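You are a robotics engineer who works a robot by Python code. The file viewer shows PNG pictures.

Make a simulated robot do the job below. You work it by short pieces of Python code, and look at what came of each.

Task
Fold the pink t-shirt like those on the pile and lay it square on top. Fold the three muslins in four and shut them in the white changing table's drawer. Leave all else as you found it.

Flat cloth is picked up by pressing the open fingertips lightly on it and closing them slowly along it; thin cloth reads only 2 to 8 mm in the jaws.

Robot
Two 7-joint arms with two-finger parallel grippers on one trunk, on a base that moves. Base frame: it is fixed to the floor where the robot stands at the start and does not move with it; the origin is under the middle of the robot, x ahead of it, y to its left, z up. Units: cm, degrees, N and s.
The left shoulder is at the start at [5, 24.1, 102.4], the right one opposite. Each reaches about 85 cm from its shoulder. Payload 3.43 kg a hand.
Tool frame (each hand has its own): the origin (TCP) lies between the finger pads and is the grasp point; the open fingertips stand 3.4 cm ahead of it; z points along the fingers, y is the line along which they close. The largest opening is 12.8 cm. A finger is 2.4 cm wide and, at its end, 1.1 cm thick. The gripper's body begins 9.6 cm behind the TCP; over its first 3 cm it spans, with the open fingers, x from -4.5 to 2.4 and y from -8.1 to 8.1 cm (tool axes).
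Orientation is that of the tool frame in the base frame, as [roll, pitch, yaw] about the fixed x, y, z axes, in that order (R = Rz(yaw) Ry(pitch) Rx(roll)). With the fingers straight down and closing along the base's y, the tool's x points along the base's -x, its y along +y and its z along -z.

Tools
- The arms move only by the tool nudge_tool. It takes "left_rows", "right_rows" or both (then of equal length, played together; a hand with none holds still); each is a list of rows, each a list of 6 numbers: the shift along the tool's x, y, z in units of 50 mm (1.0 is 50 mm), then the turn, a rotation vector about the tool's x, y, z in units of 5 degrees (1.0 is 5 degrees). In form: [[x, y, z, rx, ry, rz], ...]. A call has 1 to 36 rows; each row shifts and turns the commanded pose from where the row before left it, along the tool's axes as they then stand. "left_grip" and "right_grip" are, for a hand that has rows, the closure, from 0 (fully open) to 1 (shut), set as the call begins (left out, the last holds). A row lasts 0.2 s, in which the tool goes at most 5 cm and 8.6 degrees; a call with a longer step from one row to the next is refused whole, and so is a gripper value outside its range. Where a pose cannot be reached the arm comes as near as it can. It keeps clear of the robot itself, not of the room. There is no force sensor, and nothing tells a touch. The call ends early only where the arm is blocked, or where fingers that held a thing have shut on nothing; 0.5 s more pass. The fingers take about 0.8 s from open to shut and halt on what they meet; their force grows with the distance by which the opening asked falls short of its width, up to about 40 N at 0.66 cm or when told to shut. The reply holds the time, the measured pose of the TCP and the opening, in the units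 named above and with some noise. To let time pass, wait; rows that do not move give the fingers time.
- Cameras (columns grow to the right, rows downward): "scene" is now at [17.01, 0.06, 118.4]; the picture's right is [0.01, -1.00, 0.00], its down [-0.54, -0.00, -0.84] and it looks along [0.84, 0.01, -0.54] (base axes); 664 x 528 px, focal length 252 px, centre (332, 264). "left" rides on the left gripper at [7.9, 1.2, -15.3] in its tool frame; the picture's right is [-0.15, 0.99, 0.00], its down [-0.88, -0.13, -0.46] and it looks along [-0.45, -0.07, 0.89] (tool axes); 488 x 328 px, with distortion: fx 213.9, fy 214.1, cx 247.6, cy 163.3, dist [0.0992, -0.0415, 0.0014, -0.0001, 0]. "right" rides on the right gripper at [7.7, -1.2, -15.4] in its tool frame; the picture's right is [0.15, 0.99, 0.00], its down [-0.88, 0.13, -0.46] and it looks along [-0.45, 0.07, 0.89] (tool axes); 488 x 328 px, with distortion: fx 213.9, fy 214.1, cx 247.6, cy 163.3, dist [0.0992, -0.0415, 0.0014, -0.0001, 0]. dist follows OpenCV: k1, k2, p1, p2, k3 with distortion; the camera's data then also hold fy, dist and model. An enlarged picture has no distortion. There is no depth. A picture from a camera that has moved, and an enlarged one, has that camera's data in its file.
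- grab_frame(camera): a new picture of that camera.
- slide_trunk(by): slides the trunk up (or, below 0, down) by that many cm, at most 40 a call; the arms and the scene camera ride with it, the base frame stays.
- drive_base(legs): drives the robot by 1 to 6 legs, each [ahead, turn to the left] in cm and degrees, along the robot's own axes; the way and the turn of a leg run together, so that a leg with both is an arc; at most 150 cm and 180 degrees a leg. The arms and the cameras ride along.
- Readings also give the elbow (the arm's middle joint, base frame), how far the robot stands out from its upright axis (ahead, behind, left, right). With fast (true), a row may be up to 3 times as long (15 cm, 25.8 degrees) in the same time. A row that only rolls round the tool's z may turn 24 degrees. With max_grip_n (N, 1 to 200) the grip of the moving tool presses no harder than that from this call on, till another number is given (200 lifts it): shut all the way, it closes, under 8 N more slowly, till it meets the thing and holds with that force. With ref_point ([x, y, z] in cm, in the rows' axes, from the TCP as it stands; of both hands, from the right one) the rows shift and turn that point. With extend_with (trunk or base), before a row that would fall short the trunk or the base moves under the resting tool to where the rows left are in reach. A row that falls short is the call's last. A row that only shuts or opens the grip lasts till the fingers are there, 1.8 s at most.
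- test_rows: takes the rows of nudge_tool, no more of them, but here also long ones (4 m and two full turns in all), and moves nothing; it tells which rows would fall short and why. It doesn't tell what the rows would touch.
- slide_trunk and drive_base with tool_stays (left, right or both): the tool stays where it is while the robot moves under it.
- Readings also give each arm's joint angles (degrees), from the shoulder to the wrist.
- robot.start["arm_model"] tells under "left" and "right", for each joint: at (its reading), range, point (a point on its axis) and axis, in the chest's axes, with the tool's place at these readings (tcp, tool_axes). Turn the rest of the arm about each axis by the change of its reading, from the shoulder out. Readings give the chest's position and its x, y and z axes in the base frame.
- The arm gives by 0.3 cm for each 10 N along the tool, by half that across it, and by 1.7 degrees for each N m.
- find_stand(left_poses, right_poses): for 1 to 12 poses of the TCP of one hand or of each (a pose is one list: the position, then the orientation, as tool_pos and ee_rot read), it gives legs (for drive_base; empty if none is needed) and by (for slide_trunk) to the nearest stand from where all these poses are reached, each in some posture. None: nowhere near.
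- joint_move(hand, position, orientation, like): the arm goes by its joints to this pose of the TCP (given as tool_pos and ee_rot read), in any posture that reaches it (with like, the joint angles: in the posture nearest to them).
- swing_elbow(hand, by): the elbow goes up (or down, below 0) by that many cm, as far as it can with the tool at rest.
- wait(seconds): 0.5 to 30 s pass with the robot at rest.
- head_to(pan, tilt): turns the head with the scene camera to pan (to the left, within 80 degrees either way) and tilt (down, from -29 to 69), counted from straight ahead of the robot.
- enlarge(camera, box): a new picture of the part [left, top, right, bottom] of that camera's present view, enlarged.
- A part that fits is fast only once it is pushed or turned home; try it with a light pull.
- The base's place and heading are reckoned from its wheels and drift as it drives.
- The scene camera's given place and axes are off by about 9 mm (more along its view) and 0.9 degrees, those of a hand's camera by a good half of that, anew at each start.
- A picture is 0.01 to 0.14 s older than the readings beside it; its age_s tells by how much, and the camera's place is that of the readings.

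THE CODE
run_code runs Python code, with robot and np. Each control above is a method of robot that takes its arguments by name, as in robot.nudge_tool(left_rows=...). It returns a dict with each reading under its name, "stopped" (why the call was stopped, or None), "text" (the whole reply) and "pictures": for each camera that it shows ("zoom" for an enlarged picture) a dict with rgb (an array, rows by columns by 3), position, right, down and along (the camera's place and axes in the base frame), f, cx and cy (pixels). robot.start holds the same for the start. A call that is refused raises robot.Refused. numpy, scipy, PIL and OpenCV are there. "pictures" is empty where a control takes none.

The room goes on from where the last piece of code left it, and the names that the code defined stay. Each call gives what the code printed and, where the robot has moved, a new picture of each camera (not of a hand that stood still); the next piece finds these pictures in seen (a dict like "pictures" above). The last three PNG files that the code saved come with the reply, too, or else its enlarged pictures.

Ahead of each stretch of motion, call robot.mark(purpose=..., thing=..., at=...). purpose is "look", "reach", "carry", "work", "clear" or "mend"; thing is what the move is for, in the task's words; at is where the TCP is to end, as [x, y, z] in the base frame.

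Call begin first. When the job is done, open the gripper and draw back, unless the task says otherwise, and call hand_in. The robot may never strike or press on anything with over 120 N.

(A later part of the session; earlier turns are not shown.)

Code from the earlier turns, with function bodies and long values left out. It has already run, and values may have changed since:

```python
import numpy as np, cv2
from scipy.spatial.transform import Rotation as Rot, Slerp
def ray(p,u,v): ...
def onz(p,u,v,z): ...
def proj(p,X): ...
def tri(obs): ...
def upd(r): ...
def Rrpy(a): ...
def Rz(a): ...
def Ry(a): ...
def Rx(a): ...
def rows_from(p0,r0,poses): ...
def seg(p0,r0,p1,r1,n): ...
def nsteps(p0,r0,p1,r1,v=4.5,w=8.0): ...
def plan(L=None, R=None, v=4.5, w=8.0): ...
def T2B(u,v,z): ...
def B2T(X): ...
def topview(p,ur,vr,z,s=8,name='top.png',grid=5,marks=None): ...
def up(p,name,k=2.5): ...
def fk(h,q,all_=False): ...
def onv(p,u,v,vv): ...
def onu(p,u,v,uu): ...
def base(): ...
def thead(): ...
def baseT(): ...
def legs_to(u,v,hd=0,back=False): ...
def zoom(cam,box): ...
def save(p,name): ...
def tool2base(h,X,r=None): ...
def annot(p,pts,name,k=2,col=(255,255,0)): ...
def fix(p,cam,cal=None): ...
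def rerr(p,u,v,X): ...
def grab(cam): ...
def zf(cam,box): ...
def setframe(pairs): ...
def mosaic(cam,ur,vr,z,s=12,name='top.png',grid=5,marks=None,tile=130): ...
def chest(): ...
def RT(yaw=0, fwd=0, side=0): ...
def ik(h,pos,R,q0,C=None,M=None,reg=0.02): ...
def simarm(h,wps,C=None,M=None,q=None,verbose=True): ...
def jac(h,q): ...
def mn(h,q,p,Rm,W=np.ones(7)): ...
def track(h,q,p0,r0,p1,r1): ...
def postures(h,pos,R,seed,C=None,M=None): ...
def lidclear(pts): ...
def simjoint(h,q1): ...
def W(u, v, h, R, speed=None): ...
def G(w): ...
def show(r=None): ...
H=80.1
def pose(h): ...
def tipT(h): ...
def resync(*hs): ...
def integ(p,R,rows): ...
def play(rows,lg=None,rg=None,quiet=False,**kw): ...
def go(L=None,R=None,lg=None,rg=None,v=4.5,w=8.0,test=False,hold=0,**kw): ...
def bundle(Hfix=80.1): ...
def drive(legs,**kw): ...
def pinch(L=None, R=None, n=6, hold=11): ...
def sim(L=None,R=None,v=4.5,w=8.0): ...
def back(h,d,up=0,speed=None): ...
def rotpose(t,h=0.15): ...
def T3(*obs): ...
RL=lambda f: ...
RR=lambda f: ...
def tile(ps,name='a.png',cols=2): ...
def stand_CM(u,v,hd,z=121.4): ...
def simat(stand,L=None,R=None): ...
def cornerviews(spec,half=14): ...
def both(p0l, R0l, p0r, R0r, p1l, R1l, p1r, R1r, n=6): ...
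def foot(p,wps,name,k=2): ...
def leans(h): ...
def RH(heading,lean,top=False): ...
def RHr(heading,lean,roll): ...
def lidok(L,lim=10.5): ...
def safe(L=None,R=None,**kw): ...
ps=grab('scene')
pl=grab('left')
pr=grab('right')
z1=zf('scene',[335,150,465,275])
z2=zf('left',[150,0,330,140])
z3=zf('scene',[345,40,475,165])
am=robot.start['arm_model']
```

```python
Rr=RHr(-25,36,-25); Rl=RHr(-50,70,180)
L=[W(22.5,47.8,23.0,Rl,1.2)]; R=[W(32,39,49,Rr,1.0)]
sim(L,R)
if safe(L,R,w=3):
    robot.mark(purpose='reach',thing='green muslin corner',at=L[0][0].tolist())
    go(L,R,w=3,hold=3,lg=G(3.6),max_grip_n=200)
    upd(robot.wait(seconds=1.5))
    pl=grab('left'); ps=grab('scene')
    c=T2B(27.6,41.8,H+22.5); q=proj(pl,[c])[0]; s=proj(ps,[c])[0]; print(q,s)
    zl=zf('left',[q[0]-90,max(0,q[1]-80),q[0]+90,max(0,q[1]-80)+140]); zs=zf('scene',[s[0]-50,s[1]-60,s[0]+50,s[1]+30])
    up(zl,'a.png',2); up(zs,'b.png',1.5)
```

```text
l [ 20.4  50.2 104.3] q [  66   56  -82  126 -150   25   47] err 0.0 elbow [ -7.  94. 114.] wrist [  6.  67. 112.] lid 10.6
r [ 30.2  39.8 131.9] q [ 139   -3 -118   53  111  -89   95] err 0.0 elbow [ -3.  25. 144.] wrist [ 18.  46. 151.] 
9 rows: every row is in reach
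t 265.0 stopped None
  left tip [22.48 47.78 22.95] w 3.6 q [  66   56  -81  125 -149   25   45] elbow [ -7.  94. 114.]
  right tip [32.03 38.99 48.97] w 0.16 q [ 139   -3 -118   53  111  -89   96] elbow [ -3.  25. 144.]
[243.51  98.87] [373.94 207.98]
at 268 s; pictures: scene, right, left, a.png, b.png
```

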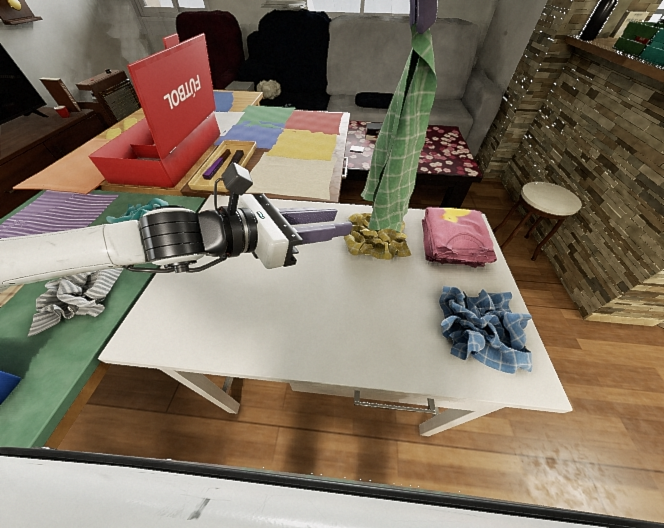

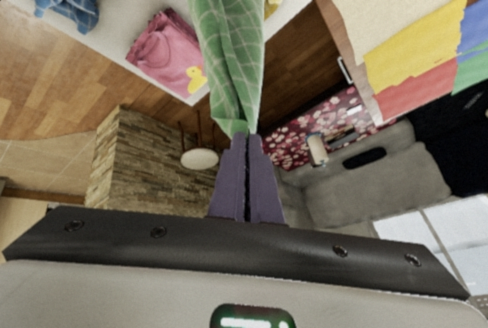

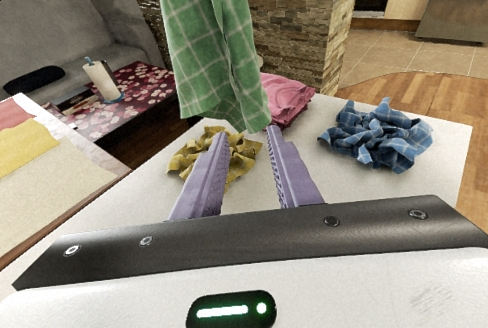

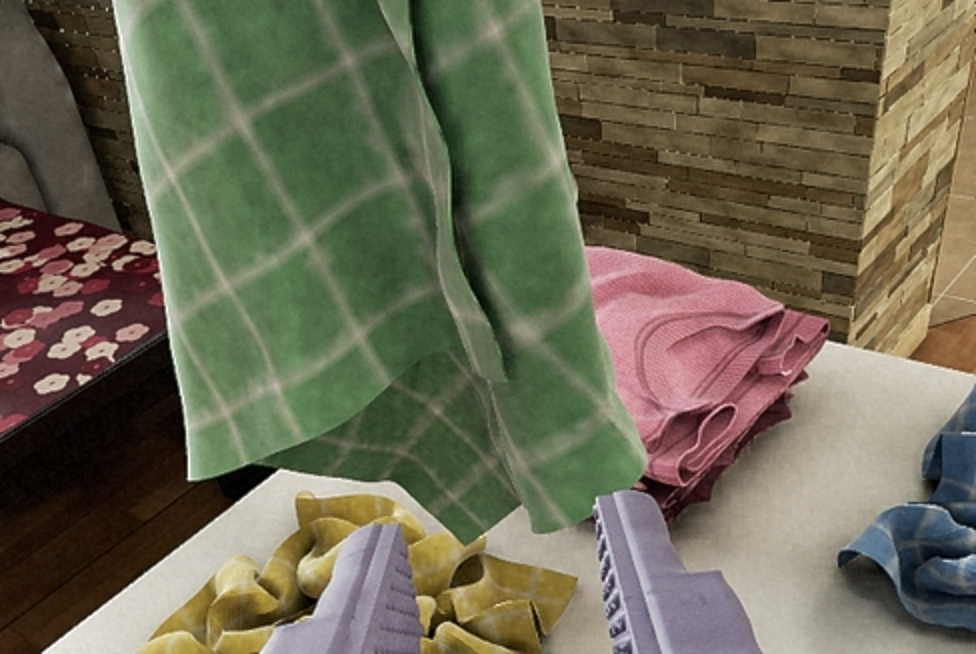

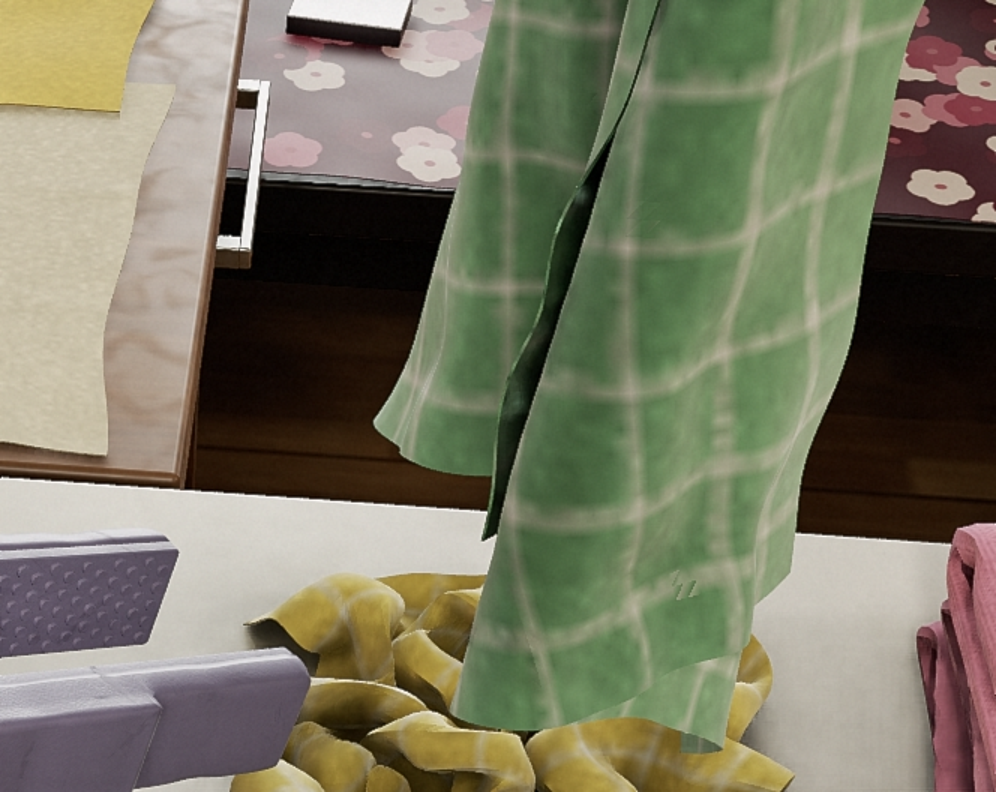

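```python
def t2(a,b): return T3((zl,a[0]/2,a[1]/2),(zs,b[0]/1.5,b[1]/1.5))
print('corner',t2((508,381),(483,540)))
print('lobe line crossing',t2((528,333),(513,522)))
print('lobe line crossing2',t2((610,425),(548,640)))
print('lobe bottom',t2((535,532),(452,712)))
print('far lobe bottom',t2((190,480),(373,422)))
print('cam',B2T(zl['position']),B2T(zs['position']))
zl=zf('left',[205,55,285,135]); zs=zf('scene',[355,175,405,225]); up(zl,'a.png',2); up(zs,'b.png',1.5)
print(zl['rgb'].shape)
```

```text
corner (array([26.63, 42.19, 22.7 ]), 0.14)
lobe line crossing (array([26.23, 41.64, 23.67]), 0.04)
lobe line crossing2 (array([24.93, 40.61, 21.19]), 0.31)
lobe bottom (array([26.32, 42.27, 18.03]), 0.0)
far lobe bottom (array([39.12, 44.42, 16.92]), 0.13)
cam [ 11.89  58.8  116.1 ] [-13.84  46.47 133.99]
(327, 488, 3)
at 268 s; pictures: a.png, b.png
```

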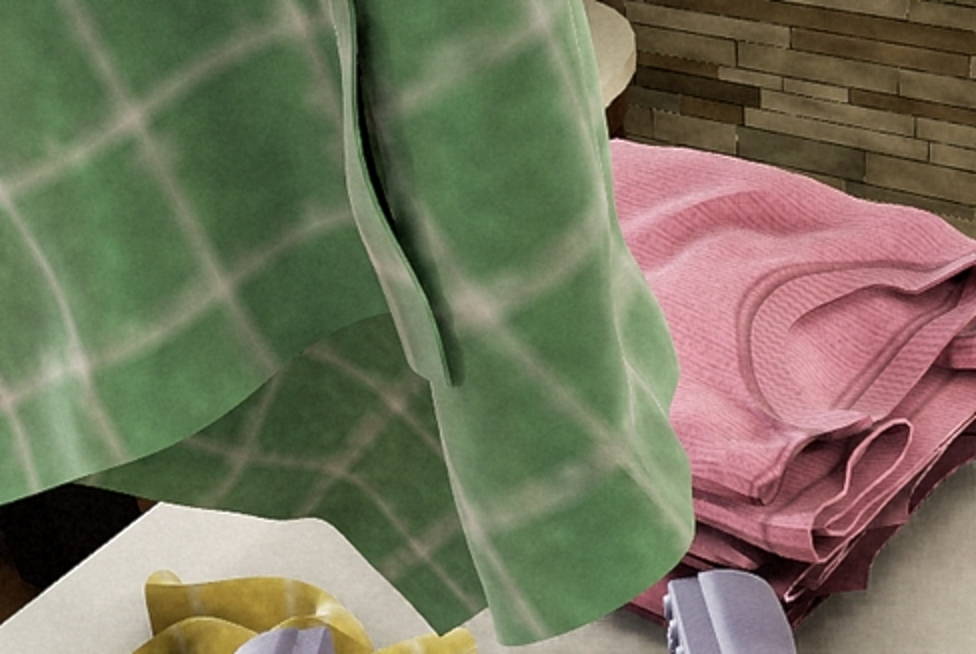

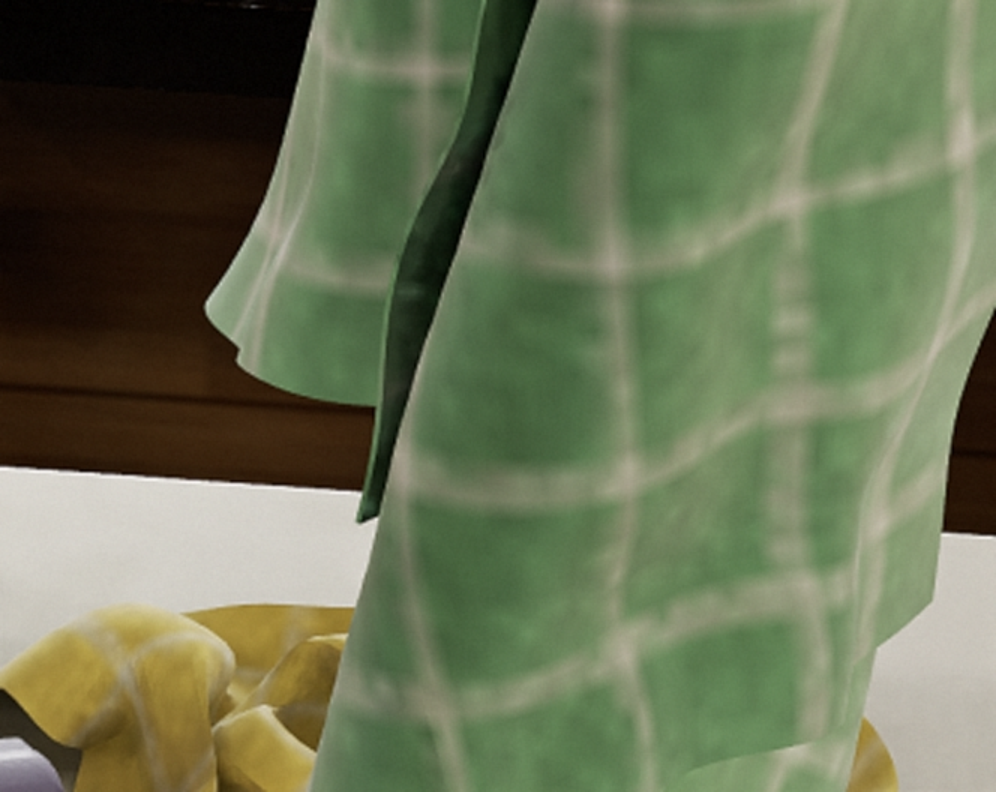

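```python
print('corner',t2((446,385),(360,521)))
print('edge up',t2((425,290),(385,340)))
c=np.array([26.7,42.2,24.0]); hd=-48; d=np.array([np.cos(np.radians(hd)),np.sin(np.radians(hd)),0]); lf=np.array([-d[1],d[0],0])
Rl=RHr(hd,72,180); ax=d*np.sin(np.radians(72))+np.array([0,0,-np.cos(np.radians(72))])
wd=2.8; m=c+lf*(wd/2-0.8)
L=[W(*(m-1.5*ax),Rl,2.0),W(*(m+2.6*ax),Rl,1.0)]
sim(L)
foot(zl,[(W(*m,Rl),wd)],'c.png')
```

```text
corner (array([27.8 , 42.3 , 22.28]), 0.04)
edge up (array([28.09, 42.33, 24.19]), 0.53)
l [ 24.   46.1 105.6] q [  65   46  -78  118 -153   30   49] err 0.0 elbow [ -3.  90. 112.] wrist [  9.  63. 113.] lid 11.5
l [ 26.6  43.2 104.3] q [  65   38  -79  111 -154   30   48] err 0.0 elbow [ -1.  87. 111.] wrist [ 12.  60. 112.] lid 15.7
at 268 s; pictures: c.png
```

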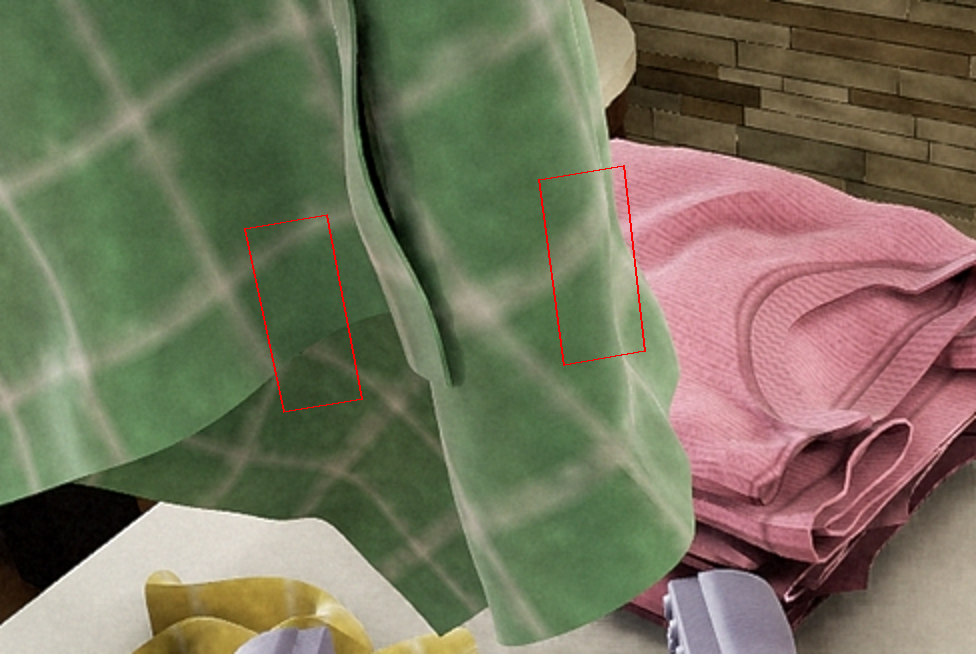

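```python
upd(robot.wait(seconds=3))
Z=[]
for k in range(3):
    Z.append((zf('left',[205,55,285,135]),zf('scene',[355,175,405,225])))
tile([z[0] for z in Z],'a.png',cols=3); tile([z[1] for z in Z],'b.png',cols=3)
```

```text
at 271 s; pictures: scene, a.png, b.png
```

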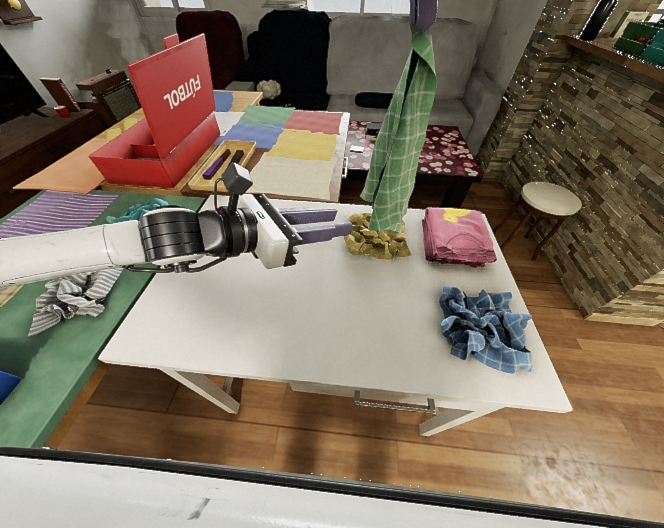

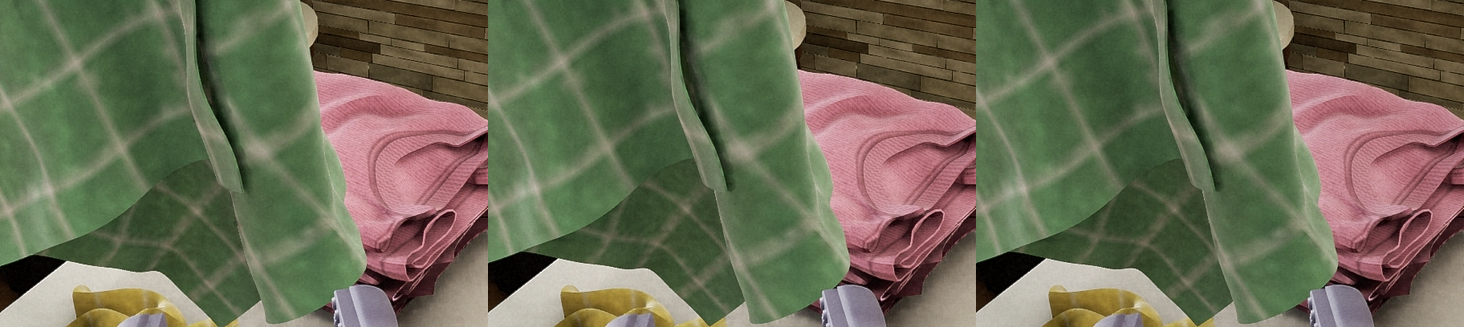

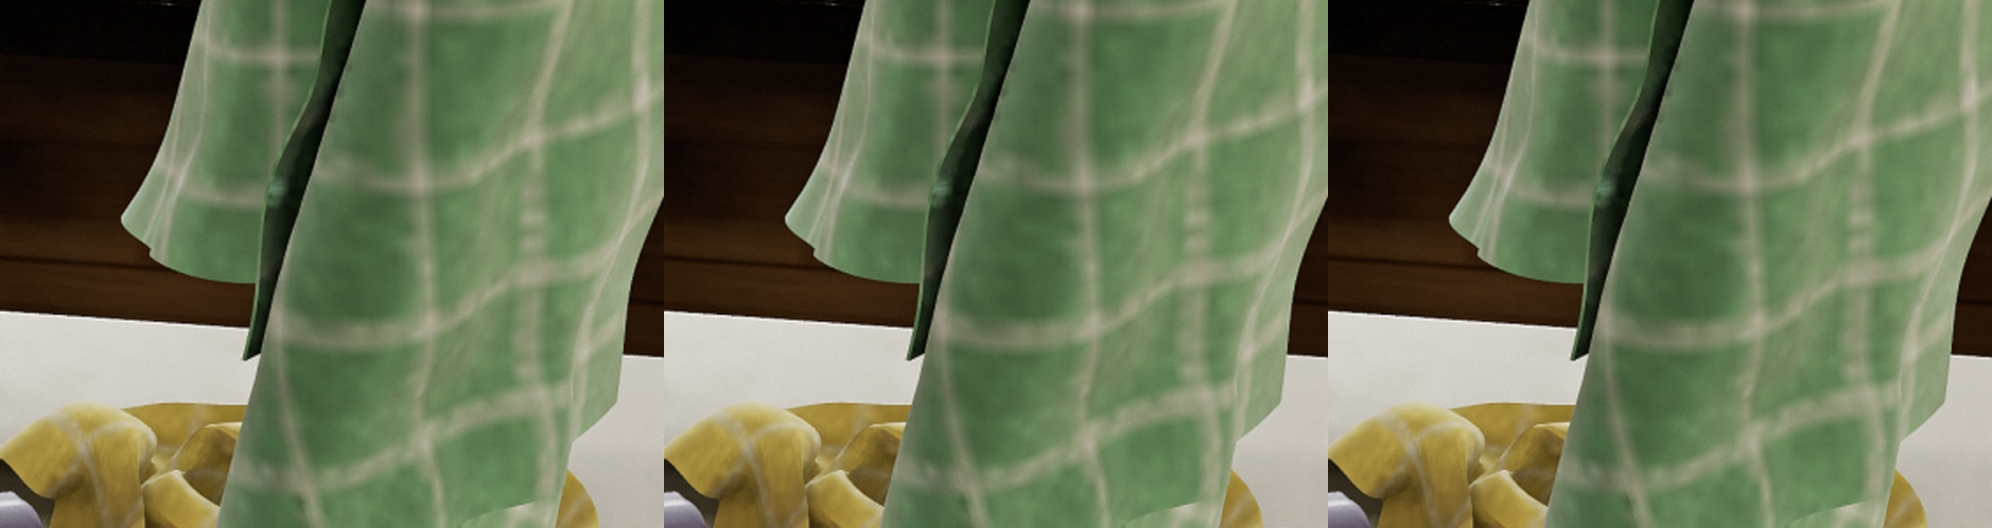

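```python
X,e=T3((Z[2][0],1215-976,191),(Z[2][1],1573-1328,359)); print(X,e)
c=X+np.array([0.15,0,1.5]); wd=2.8; m=c+lf*(wd/2-0.6)
L=[W(*(m-1.5*ax),Rl,2.0),W(*(m+2.6*ax),Rl,1.0)]
robot.mark(purpose='reach',thing='green muslin corner',at=L[-1][0].tolist())
go(L,lg=G(wd),hold=2)
zl=zf('left',[180,70,320,170]); zs=zf('scene',[345,165,415,235]); up(zl,'a.png',2); up(zs,'b.png',1.5)
```

```text
[27.25 42.23 22.43] 0.04
t 273.6 stopped None
  left tip [29.61 40.89 23.07] w 2.8 q [  65   38  -78  109 -151   29   44] elbow [ -1.  87. 111.]
  right tip [32.02 39.   48.93] w 0.16 q [ 139   -3 -118   53  111  -89   96] elbow [ -3.  25. 144.]
at 274 s; pictures: scene, left, a.png, b.png
```

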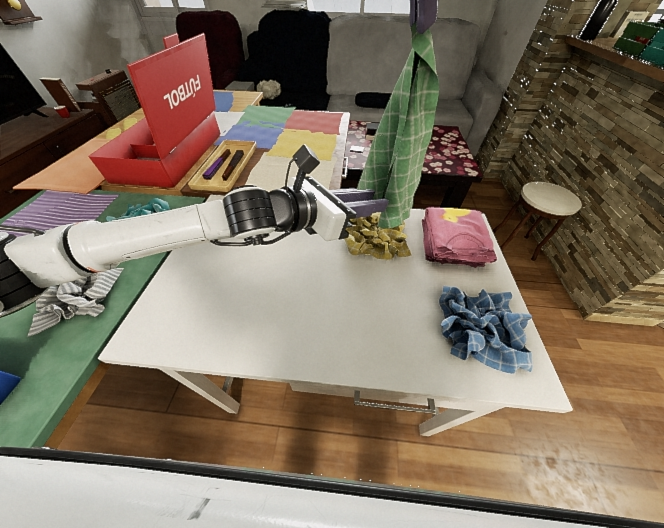

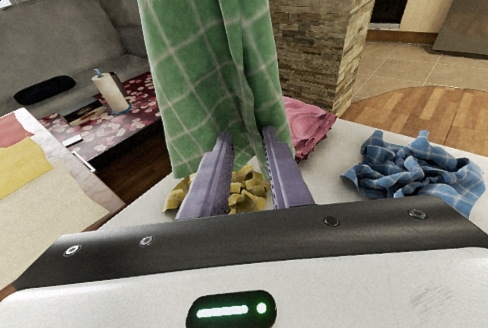

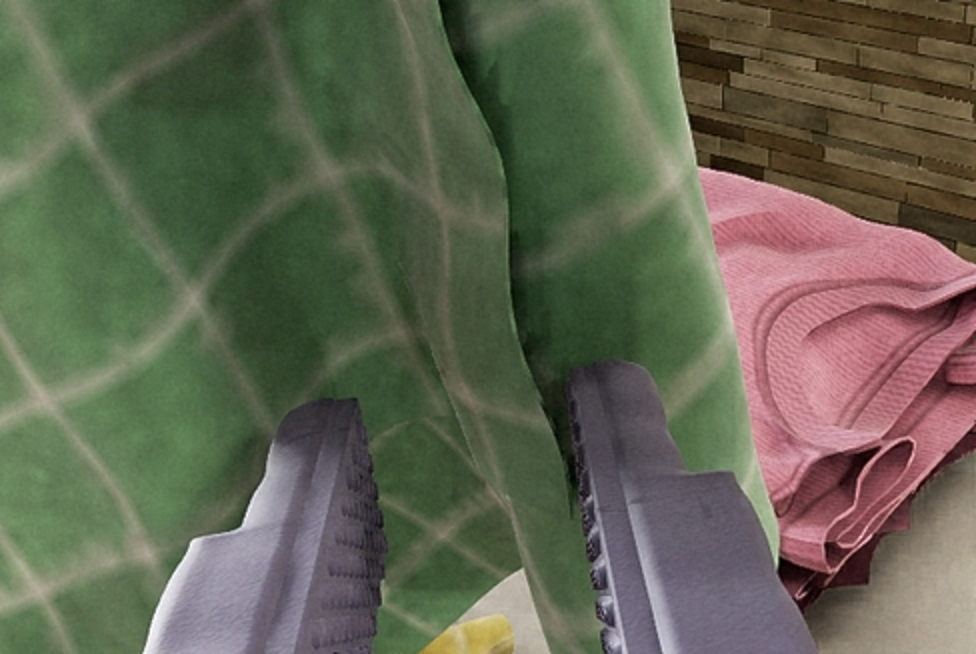

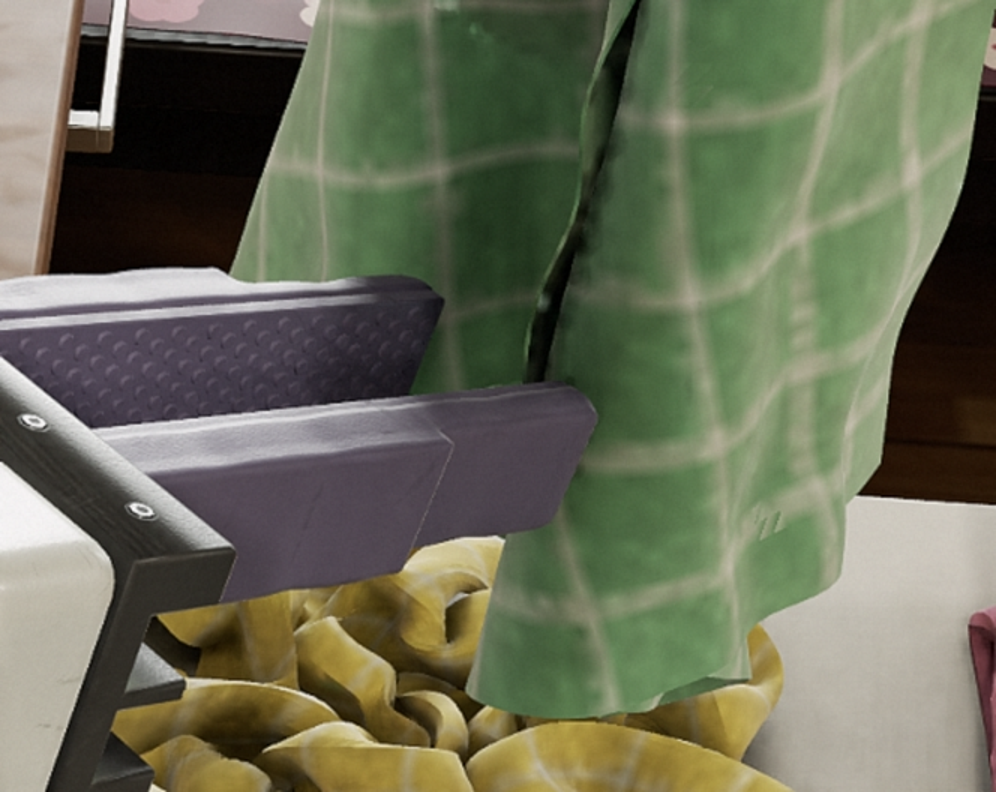

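```python
print(T3((zl,545/2,410/2),(zs,527/1.5,375/1.5)))
t=tipT('left'); L=[W(*(t+3.2*d-0.7*lf+[0,0,0.2]),Rl,1.0)]
robot.mark(purpose='reach',thing='green muslin corner',at=L[-1][0].tolist())
go(L,hold=2)
zl=zf('left',[180,70,320,170]); zs=zf('scene',[355,160,425,230]); up(zl,'a.png',2); up(zs,'b.png',1.5)
```

```text
(array([28.52, 40.4 , 24.09]), 0.16)
t 275.8 stopped None
  left tip [31.2  37.95 23.21] w 2.8 q [  66   32  -78  103 -151   30   44] elbow [  1.  84. 110.]
  right tip [32.03 39.   48.93] w 0.16 q [ 139   -3 -118   53  111  -89   96] elbow [ -3.  25. 144.]
at 276 s; pictures: scene, left, a.png, b.png
```

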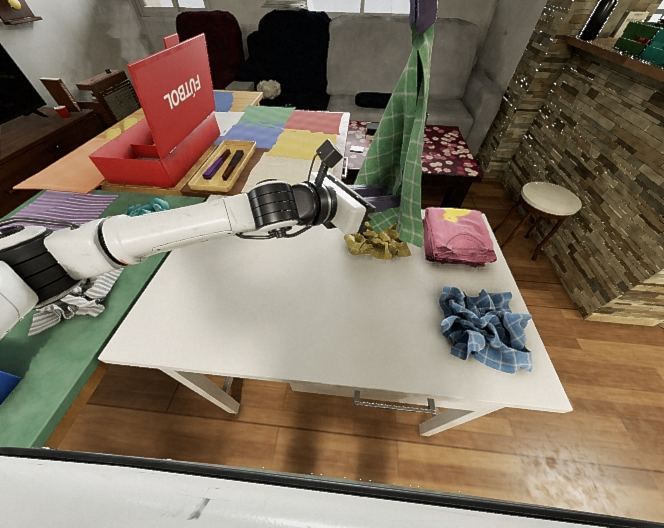

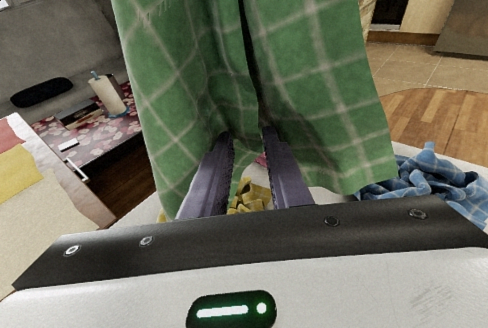

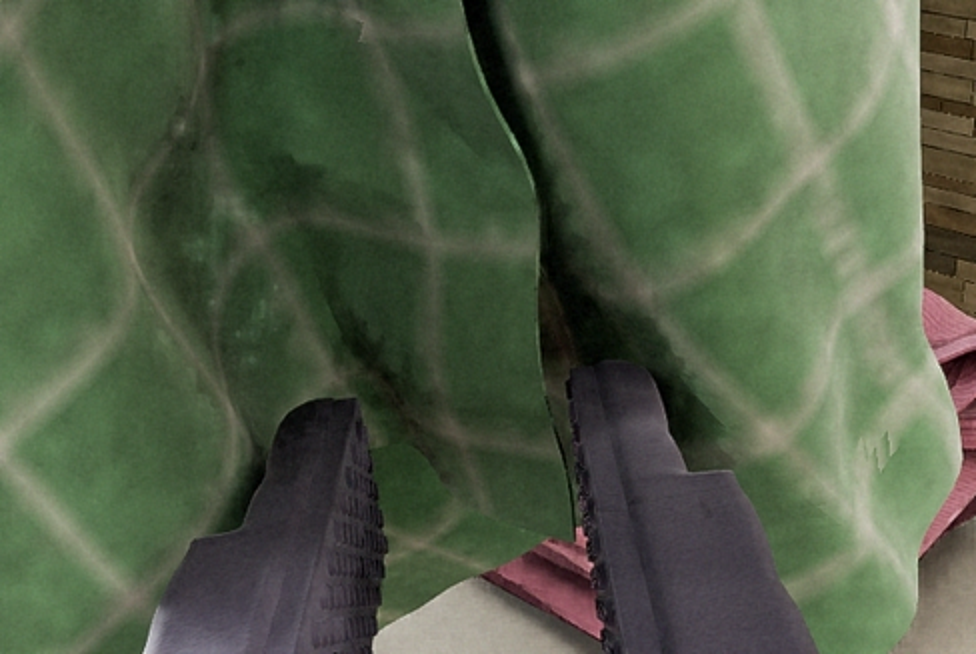

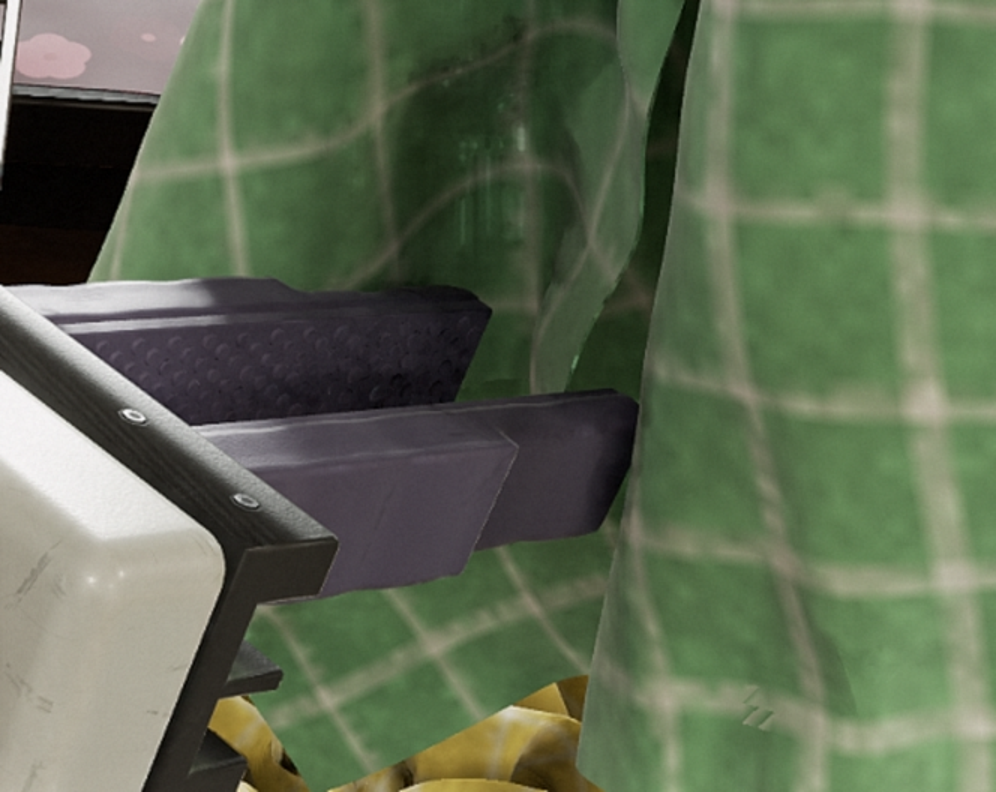

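```python
t=tipT('left'); L=[W(*(t+0.6*d-0.6*lf),Rl,0.5)]
robot.mark(purpose='reach',thing='green muslin corner',at=L[-1][0].tolist())
go(L,lg=1,hold=3,max_grip_n=200)
zl=zf('left',[180,70,320,170]); zs=zf('scene',[355,160,425,230]); up(zl,'a.png',2); up(zs,'b.png',1.5)
```

```text
t 277.8 stopped None
  left tip [31.06 37.02 23.11] w 0.16 q [  65   30  -77  103 -152   31   44] elbow [  1.  83. 110.]
  right tip [32.03 38.99 48.93] w 0.16 q [ 139   -3 -118   53  111  -89   96] elbow [ -3.  25. 144.]
at 278 s; pictures: scene, left, a.png, b.png
```

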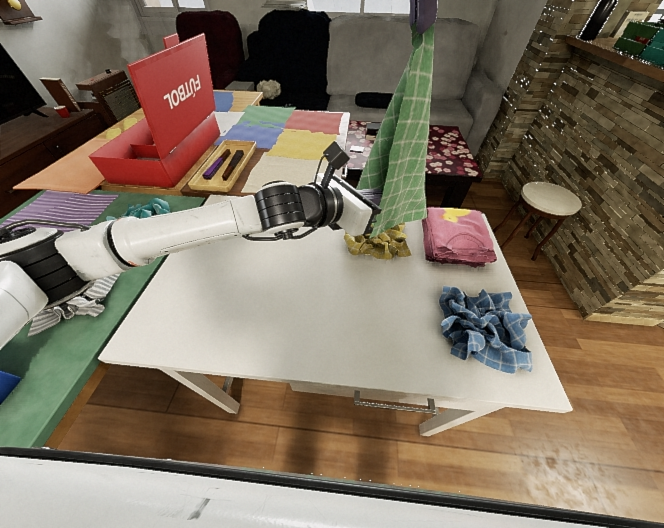

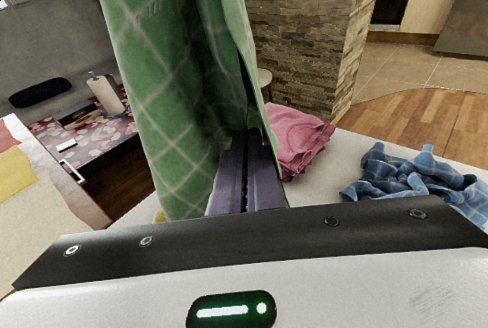

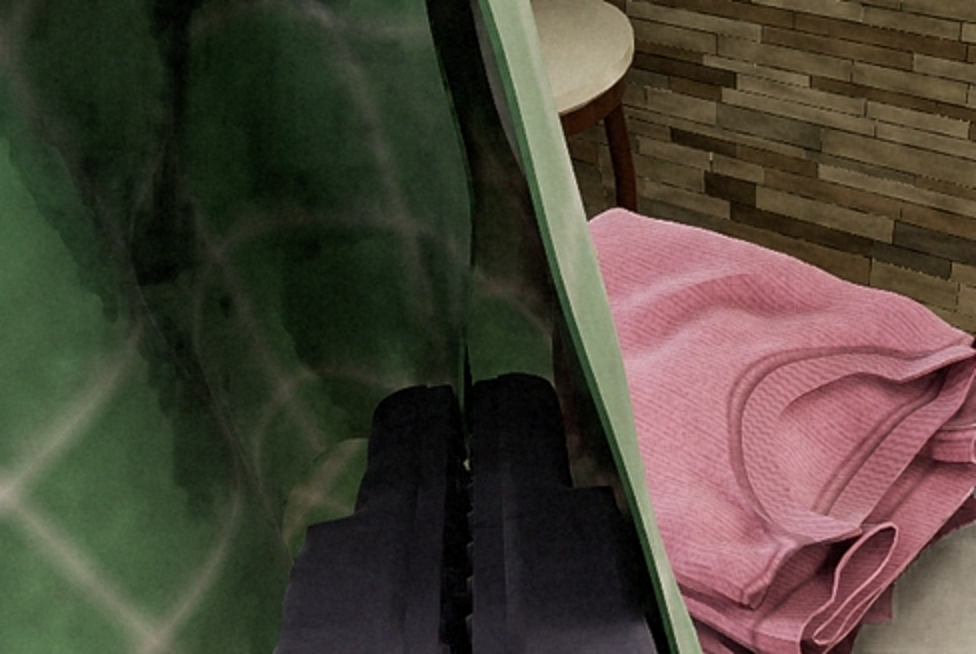

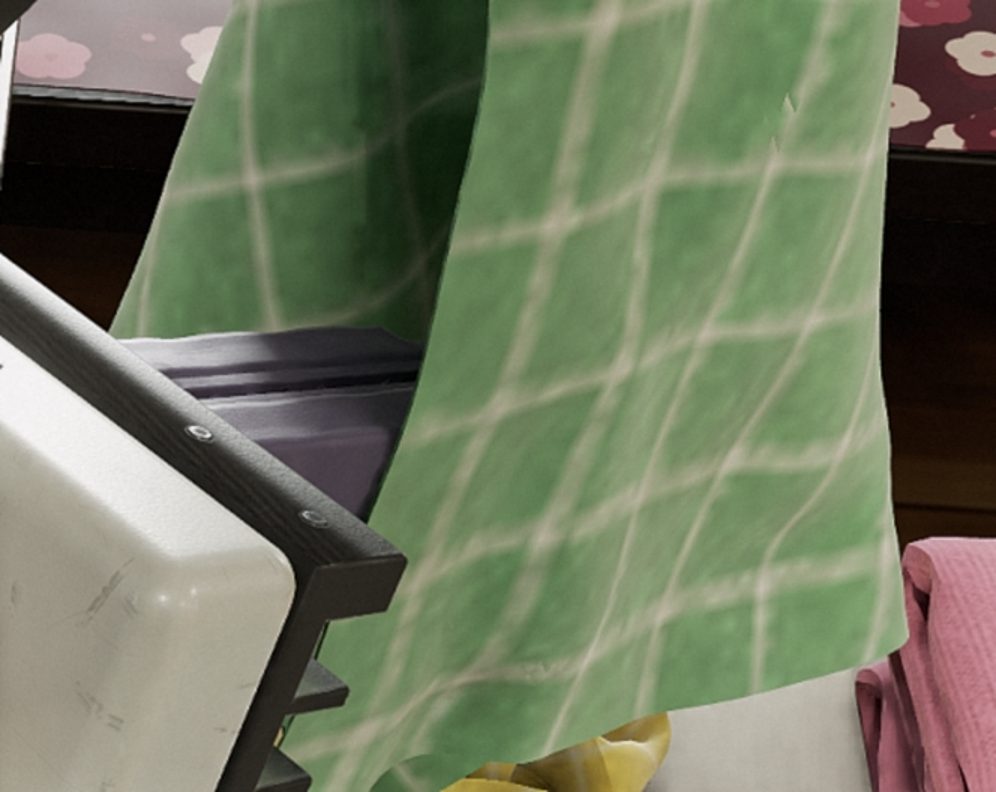

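```python
def slerp(Ra,Rb,t): return Slerp([0,1],Rot.concatenate([Ra,Rb]))(t)
Rl0=pose('left')[1]; Rr0=pose('right')[1]; Rl1=RT(90,15,-8); Rr1=RT(90,15,8)
vc=57
L=[W(26,51,28.5,slerp(Rl0,Rl1,.25)),W(20,62,34.5,slerp(Rl0,Rl1,.6)),W(12,vc+12.7,35,Rl1)]
R=[W(30,38.5,49.3,slerp(Rr0,Rr1,.25)),W(23,40,45.5,slerp(Rr0,Rr1,.6)),W(12,vc-12.7,35,Rr1)]
L2=[W(8,vc+12.9,28,RT(90,5,0)),W(21,vc+12.9,15,RT(90,0,0)),W(14,vc+12.9,10,RT(90,25,0)),W(7.5,vc+12.9,1.2,RT(90,45,0))]
R2=[W(8,vc-12.9,28,RT(90,5,0)),W(21,vc-12.9,15,RT(90,0,0)),W(14,vc-12.9,10,RT(90,25,0)),W(7.5,vc-12.9,1.2,RT(90,45,0))]
L3=[W(10,vc+5,12,RT(130,10,0)),W(19,vc-14,6,RT(180,-6,0)),W(19,vc-14,0,RT(180,-6,0)),W(16,vc-4,20,RT(200,0,0)),W(9,61+5.7,33,RT(270,5,-8)),W(7.5,61+5.7,1.5,RT(270,40,-8))]
R3=[W(6,vc-16,12,RT(45,10,0)),W(8,vc-14,6,RT(0,6,0)),W(8,vc-14,0,RT(0,6,0)),W(6,vc-8,20,RT(20,8,0)),W(9,61-5.7,33,RT(90,5,8)),W(7.5,61-5.7,1.5,RT(90,40,8))]
sim(L+L2+L3,R+R2+R3)
```

```text
l [ 24.2  53.2 110.4] q [  95   55  -92  116 -101   34    7] err 0.0 elbow [ -5.  94. 123.] wrist [ 12.  69. 123.] lid 16.4
l [ 18.7  63.6 117.3] q [111  63 -87 113 -73  68 -24] err 0.0 elbow [ -9.  96. 127.] wrist [ 10.  75. 136.] lid 16.9
l [ 11.1  70.2 118.4] q [121  63 -86 117 -70  96 -34] err 0.0 elbow [-11.  96. 129.] wrist [  5.  73. 141.] lid 19.1
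l [  7.7  69.9 111.5] q [117  60 -92 123 -72  98 -27] err 0.0 elbow [ -9.  96. 129.] wrist [  6.  70. 135.] lid 20.2
l [21.  69.9 98.5] q [  99   45 -101   93  -84   85  -44] err 0.0 elbow [ -1.  90. 125.] wrist [ 21.  70. 122.] lid 20.2
l [12.6 69.9 93.2] q [  94   65 -110  134 -125   70  -12] err 0.0 elbow [ -9.  97. 122.] wrist [  3.  70. 115.] lid 14.0
l [ 5.1 69.9 83.7] q [  64   76  -91  142 -152   67  -11] err 12.9 elbow [-16.  99. 117.] wrist [ -3.  72. 110.] lid 7.3
l [ 9.4 62.  95.4] q [  68   46  -71  128 -110   99   27] err 9.7 elbow [ -2.  91. 113.] wrist [  5.  62. 119.] lid 8.5
l [19.4 43.  89.5] q [  69    0  -72   65 -111   99   60] err 0.0 elbow [  5.  68. 111.] wrist [ 22.  43. 113.] lid 16.8
l [19.4 43.  83.5] q [  64   -1  -75   60 -115   93   57] err 0.0 elbow [  4.  67. 108.] wrist [ 22.  43. 107.] lid 34.9
l [ 16.   53.  103.5] q [  77   20  -63   96 -101  114   91] err 0.0 elbow [  5.  78. 115.] wrist [ 16.  53. 127.] lid 28.2
l [  8.7  67.2 116.5] q [ 90  51 -51 116 -73 115 159] err 0.0 elbow [ -3.  93. 122.] wrist [  7.  70. 140.] lid 17.1
l [ 5.3 67.2 84.2] q [  34   73  -69  142 -159   62  166] err 6.6 elbow [-18.  99. 113.] wrist [ -5.  72. 107.] lid 5.4
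r [ 28.1  38.8 132.2] q [ 142    9 -113   69  110  -83   67] err 0.0 elbow [ -4.  18. 145.] wrist [ 15.  41. 151.] 
r [ 21.4  39.7 128.6] q [ 140   22 -104   88  112  -80   28] err 0.0 elbow [ -4.  12. 143.] wrist [ 10.  37. 149.] 
r [ 11.1  43.8 118.4] q [131  23 -97 106 115 -79  -9] err 0.0 elbow [ -1.  11. 140.] wrist [  5.  41. 141.] 
r [  7.7  44.1 111.5] q [ 126   16 -101  107  118  -80   -5] err 0.0 elbow [  1.  15. 139.] wrist [  6.  44. 135.] 
r [21.  44.1 98.5] q [ 106    8 -111   77  110  -76  -26] err 0.0 elbow [  6.  19. 129.] wrist [ 21.  44. 122.] 
r [12.6 44.1 93.2] q [ 114    5 -124  117   72  -61   27] err 0.0 elbow [  5.  20. 133.] wrist [  3.  44. 115.] 
r [ 5.1 44.1 83.7] q [  95  -18 -140  122   40  -87   69] err 0.0 elbow [  5.  32. 122.] wrist [-12.  44. 100.] 
r [ 5.4 41.  95.4] q [ 107   19 -110  125   85  -72   60] err 0.0 elbow [  5.  13. 129.] wrist [  1.  41. 119.] 
r [ 7.6 43.  89.5] q [  97   15 -113  113   82  -69   99] err 0.0 elbow [  7.  15. 124.] wrist [  5.  43. 113.] 
r [ 7.6 43.  83.5] q [  91   13 -118  109   75  -65  101] err 0.0 elbow [  7.  16. 121.] wrist [  5.  43. 107.] 
r [  5.5  49.  103.5] q [110   7 -97 110 100 -81  81] err 0.0 elbow [  5.  20. 132.] wrist [  2.  49. 127.] 
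r [  8.7  54.8 116.5] q [112   2 -80  88 107 -93  -1] err 0.0 elbow [  5.  22. 133.] wrist [  7.  52. 140.] 
r [ 5.3 54.8 84.2] q [  89  -18 -128  110   40  -81   53] err 0.0 elbow [  5.  32. 120.] wrist [-10.  52. 102.]
at 278 s; pictures: none, as the robot has not moved
```

```python
vc=56; u0=14
L=[W(26,51,28.5,slerp(Rl0,Rl1,.25)),W(21,62,34.5,slerp(Rl0,Rl1,.6)),W(u0,vc+12.7,34,Rl1)]
R=[W(30,38.5,49.3,slerp(Rr0,Rr1,.25)),W(24,40,45.5,slerp(Rr0,Rr1,.6)),W(u0,vc-12.7,34,Rr1)]
L2=[W(u0+1,vc+12.9,28,RT(90,5,0)),W(u0+15,vc+12.9,15,RT(90,10,0)),W(u0+8,vc+12.9,10,RT(90,25,0)),W(u0+1.5,vc+12.9,1.2,RT(90,38,0))]
R2=[W(u0+1,vc-12.9,28,RT(90,5,0)),W(u0+15,vc-12.9,15,RT(90,10,0)),W(u0+8,vc-12.9,10,RT(90,25,0)),W(u0+1.5,vc-12.9,1.2,RT(90,38,0))]
L3=[W(u0+4,vc+5,12,RT(130,10,0)),W(u0+13,vc-14,6,RT(180,6,-6)),W(u0+13,vc-14,0,RT(180,6,-6)),W(u0+10,vc-4,20,RT(200,0,0)),W(u0+2,59+5.7,32,RT(270,10,-8)),W(u0+15,59+5.7,15,RT(270,10,-8)),W(u0+1.5,59+5.7,1.5,RT(270,35,-8))]
R3=[W(u0,vc-16,12,RT(45,10,0)),W(u0+2,vc-14,6,RT(0,14,-6)),W(u0+2,vc-14,0,RT(0,14,-6)),W(u0,vc-8,20,RT(20,8,0)),W(u0+2,59-5.7,32,RT(90,10,8)),W(u0+15,59-5.7,15,RT(90,10,8)),W(u0+1.5,59-5.7,1.5,RT(90,35,8))]
sim(L+L2+L3,R+R2+R3)
```

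```text
l [ 24.2  53.2 110.4] q [  95   55  -92  116 -101   34    7] err 0.0 elbow [ -5.  94. 123.] wrist [ 12.  69. 123.] lid 16.4
l [ 19.7  63.6 117.3] q [111  62 -87 111 -73  68 -25] err 0.0 elbow [ -9.  96. 127.] wrist [ 11.  75. 136.] lid 16.9
l [ 13.1  69.2 117.4] q [120  60 -88 115 -73  93 -34] err 0.0 elbow [ -9.  96. 130.] wrist [  7.  72. 140.] lid 19.7
l [ 14.7  68.9 111.5] q [114  52 -95 108 -75  96 -34] err 0.0 elbow [ -5.  93. 130.] wrist [ 13.  69. 135.] lid 22.2
l [28.4 68.9 98.4] q [  98   39 -101   83  -90   77  -46] err 0.0 elbow [  1.  88. 124.] wrist [ 24.  69. 122.] lid 22.2
l [20.6 68.9 93.2] q [  95   55 -108  117 -119   66  -19] err 0.0 elbow [ -5.  94. 122.] wrist [ 11.  69. 115.] lid 16.2
l [13.4 68.9 84. ] q [  76   60 -111  129 -156   65    1] err 3.5 elbow [ -7.  95. 116.] wrist [  1.  69. 105.] lid 11.0
l [17.4 61.  95.4] q [  86   41  -90  110 -103   85   20] err 0.0 elbow [  1.  88. 120.] wrist [ 13.  61. 119.] lid 11.0
l [26.6 42.4 89.5] q [  78    3  -87   60 -104   78   57] err 0.0 elbow [  6.  69. 115.] wrist [ 24.  45. 113.] lid 21.3
l [26.6 42.4 83.5] q [  73    1  -89   55 -106   73   55] err 0.0 elbow [  6.  68. 112.] wrist [ 24.  45. 107.] lid 34.9
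l [ 24.   52.  103.5] q [ 91  15 -80  73 -93 100  78] err 0.0 elbow [  6.  76. 122.] wrist [ 24.  52. 127.] lid 32.3
l [ 15.4  65.2 115.4] q [ 97  48 -66 107 -81 104 151] err 0.0 elbow [ -2.  92. 125.] wrist [ 11.  68. 138.] lid 19.9
l [28.4 65.2 98.4] q [ 82  38 -77  83 -99  85 132] err 0.0 elbow [  1.  87. 118.] wrist [ 24.  68. 121.] lid 18.5
l [13.6 65.2 84.4] q [  53   61  -89  129 -159   62  172] err 0.0 elbow [-10.  96. 111.] wrist [  0.  68. 104.] lid 8.6
r [ 28.1  38.8 132.2] q [ 142    9 -113   69  110  -83   67] err 0.0 elbow [ -4.  18. 145.] wrist [ 15.  41. 151.] 
r [ 22.4  39.7 128.6] q [ 139   21 -104   86  112  -80   27] err 0.0 elbow [ -4.  12. 143.] wrist [ 11.  37. 149.] 
r [ 13.1  42.8 117.4] q [129  24 -99 105 113 -78 -12] err 0.0 elbow [ -1.  11. 139.] wrist [  7.  40. 140.] 
r [ 14.7  43.1 111.5] q [ 122   16 -104   94  116  -83  -16] err 0.0 elbow [  2.  15. 137.] wrist [ 13.  43. 135.] 
r [28.4 43.1 98.4] q [ 104    7 -113   68  103  -71  -31] err 0.0 elbow [  7.  20. 128.] wrist [ 24.  43. 122.] 
r [20.6 43.1 93.2] q [ 110    9 -124  103   75  -57   10] err 0.0 elbow [  6.  18. 131.] wrist [ 11.  43. 115.] 
r [13.4 43.1 84. ] q [  97   -1 -135  114   41  -70   48] err 0.0 elbow [  7.  23. 124.] wrist [ -1.  43. 103.] 
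r [13.4 40.  95.4] q [ 108   21 -114  111   89  -68   44] err 0.0 elbow [  5.  12. 129.] wrist [  9.  40. 119.] 
r [15.2 42.4 89.4] q [ 100    9 -118  102   80  -69   96] err 0.0 elbow [  7.  18. 126.] wrist [ 10.  45. 112.] 
r [15.2 42.4 83.4] q [  94    7 -122   97   74  -65   98] err 0.0 elbow [  7.  19. 122.] wrist [ 10.  45. 106.] 
r [ 13.5  48.  103.5] q [ 111    9 -102   97  101  -79   66] err 0.0 elbow [  5.  19. 132.] wrist [ 10.  48. 127.] 
r [ 15.4  52.8 115.4] q [114   5 -88  83 105 -87 -11] err 0.0 elbow [  5.  21. 134.] wrist [ 11.  50. 138.] 
r [28.4 52.8 98.4] q [ 95  -3 -98  56  94 -73 -31] err 0.0 elbow [  7.  25. 123.] wrist [ 24.  50. 121.] 
r [13.6 52.8 84.4] q [  88   -3 -122  103   41  -69   35] err 0.0 elbow [  7.  25. 119.] wrist [  0.  50. 104.]
at 278 s; pictures: none, as the robot has not moved
```

```python
vc=56; u0=17
L=[W(27,49,27.5,slerp(Rl0,Rl1,.22),3),W(22,61,34,slerp(Rl0,Rl1,.6),3),W(u0,vc+12.6,33,RT(90,8,-5),3)]
R=[W(30.5,38.5,49.3,slerp(Rr0,Rr1,.22),3),W(25,40,46,slerp(Rr0,Rr1,.6),3),W(u0,vc-12.6,33,RT(90,8,5),3)]
for a,b in zip(L,R): print(np.linalg.norm(a[0]+a[1].apply([0,0,3.4])-b[0]-b[1].apply([0,0,3.4])))
if safe(L,R):
    robot.mark(purpose='work',thing='green muslin',at=L[-1][0].tolist())
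    go(L,R,hold=3)
    ps=grab('scene'); zs=zf('scene',[170,90,450,330]); up(zs,'a.png',2)
```

```text
24.448721847982146
24.372115213907882
25.199999999999996
20 rows: every row is in reach
t 284.5 stopped None
  left tip [17.02 68.59 33.08] w 0.16 q [118  51 -92 101 -72  97 -38] elbow [ -5.  92. 131.]
  right tip [17.03 43.49 32.95] w 0.16 q [ 124   18 -100   90  116  -84  -20] elbow [  1.  14. 138.]
at 285 s; pictures: scene, right, left, a.png
```

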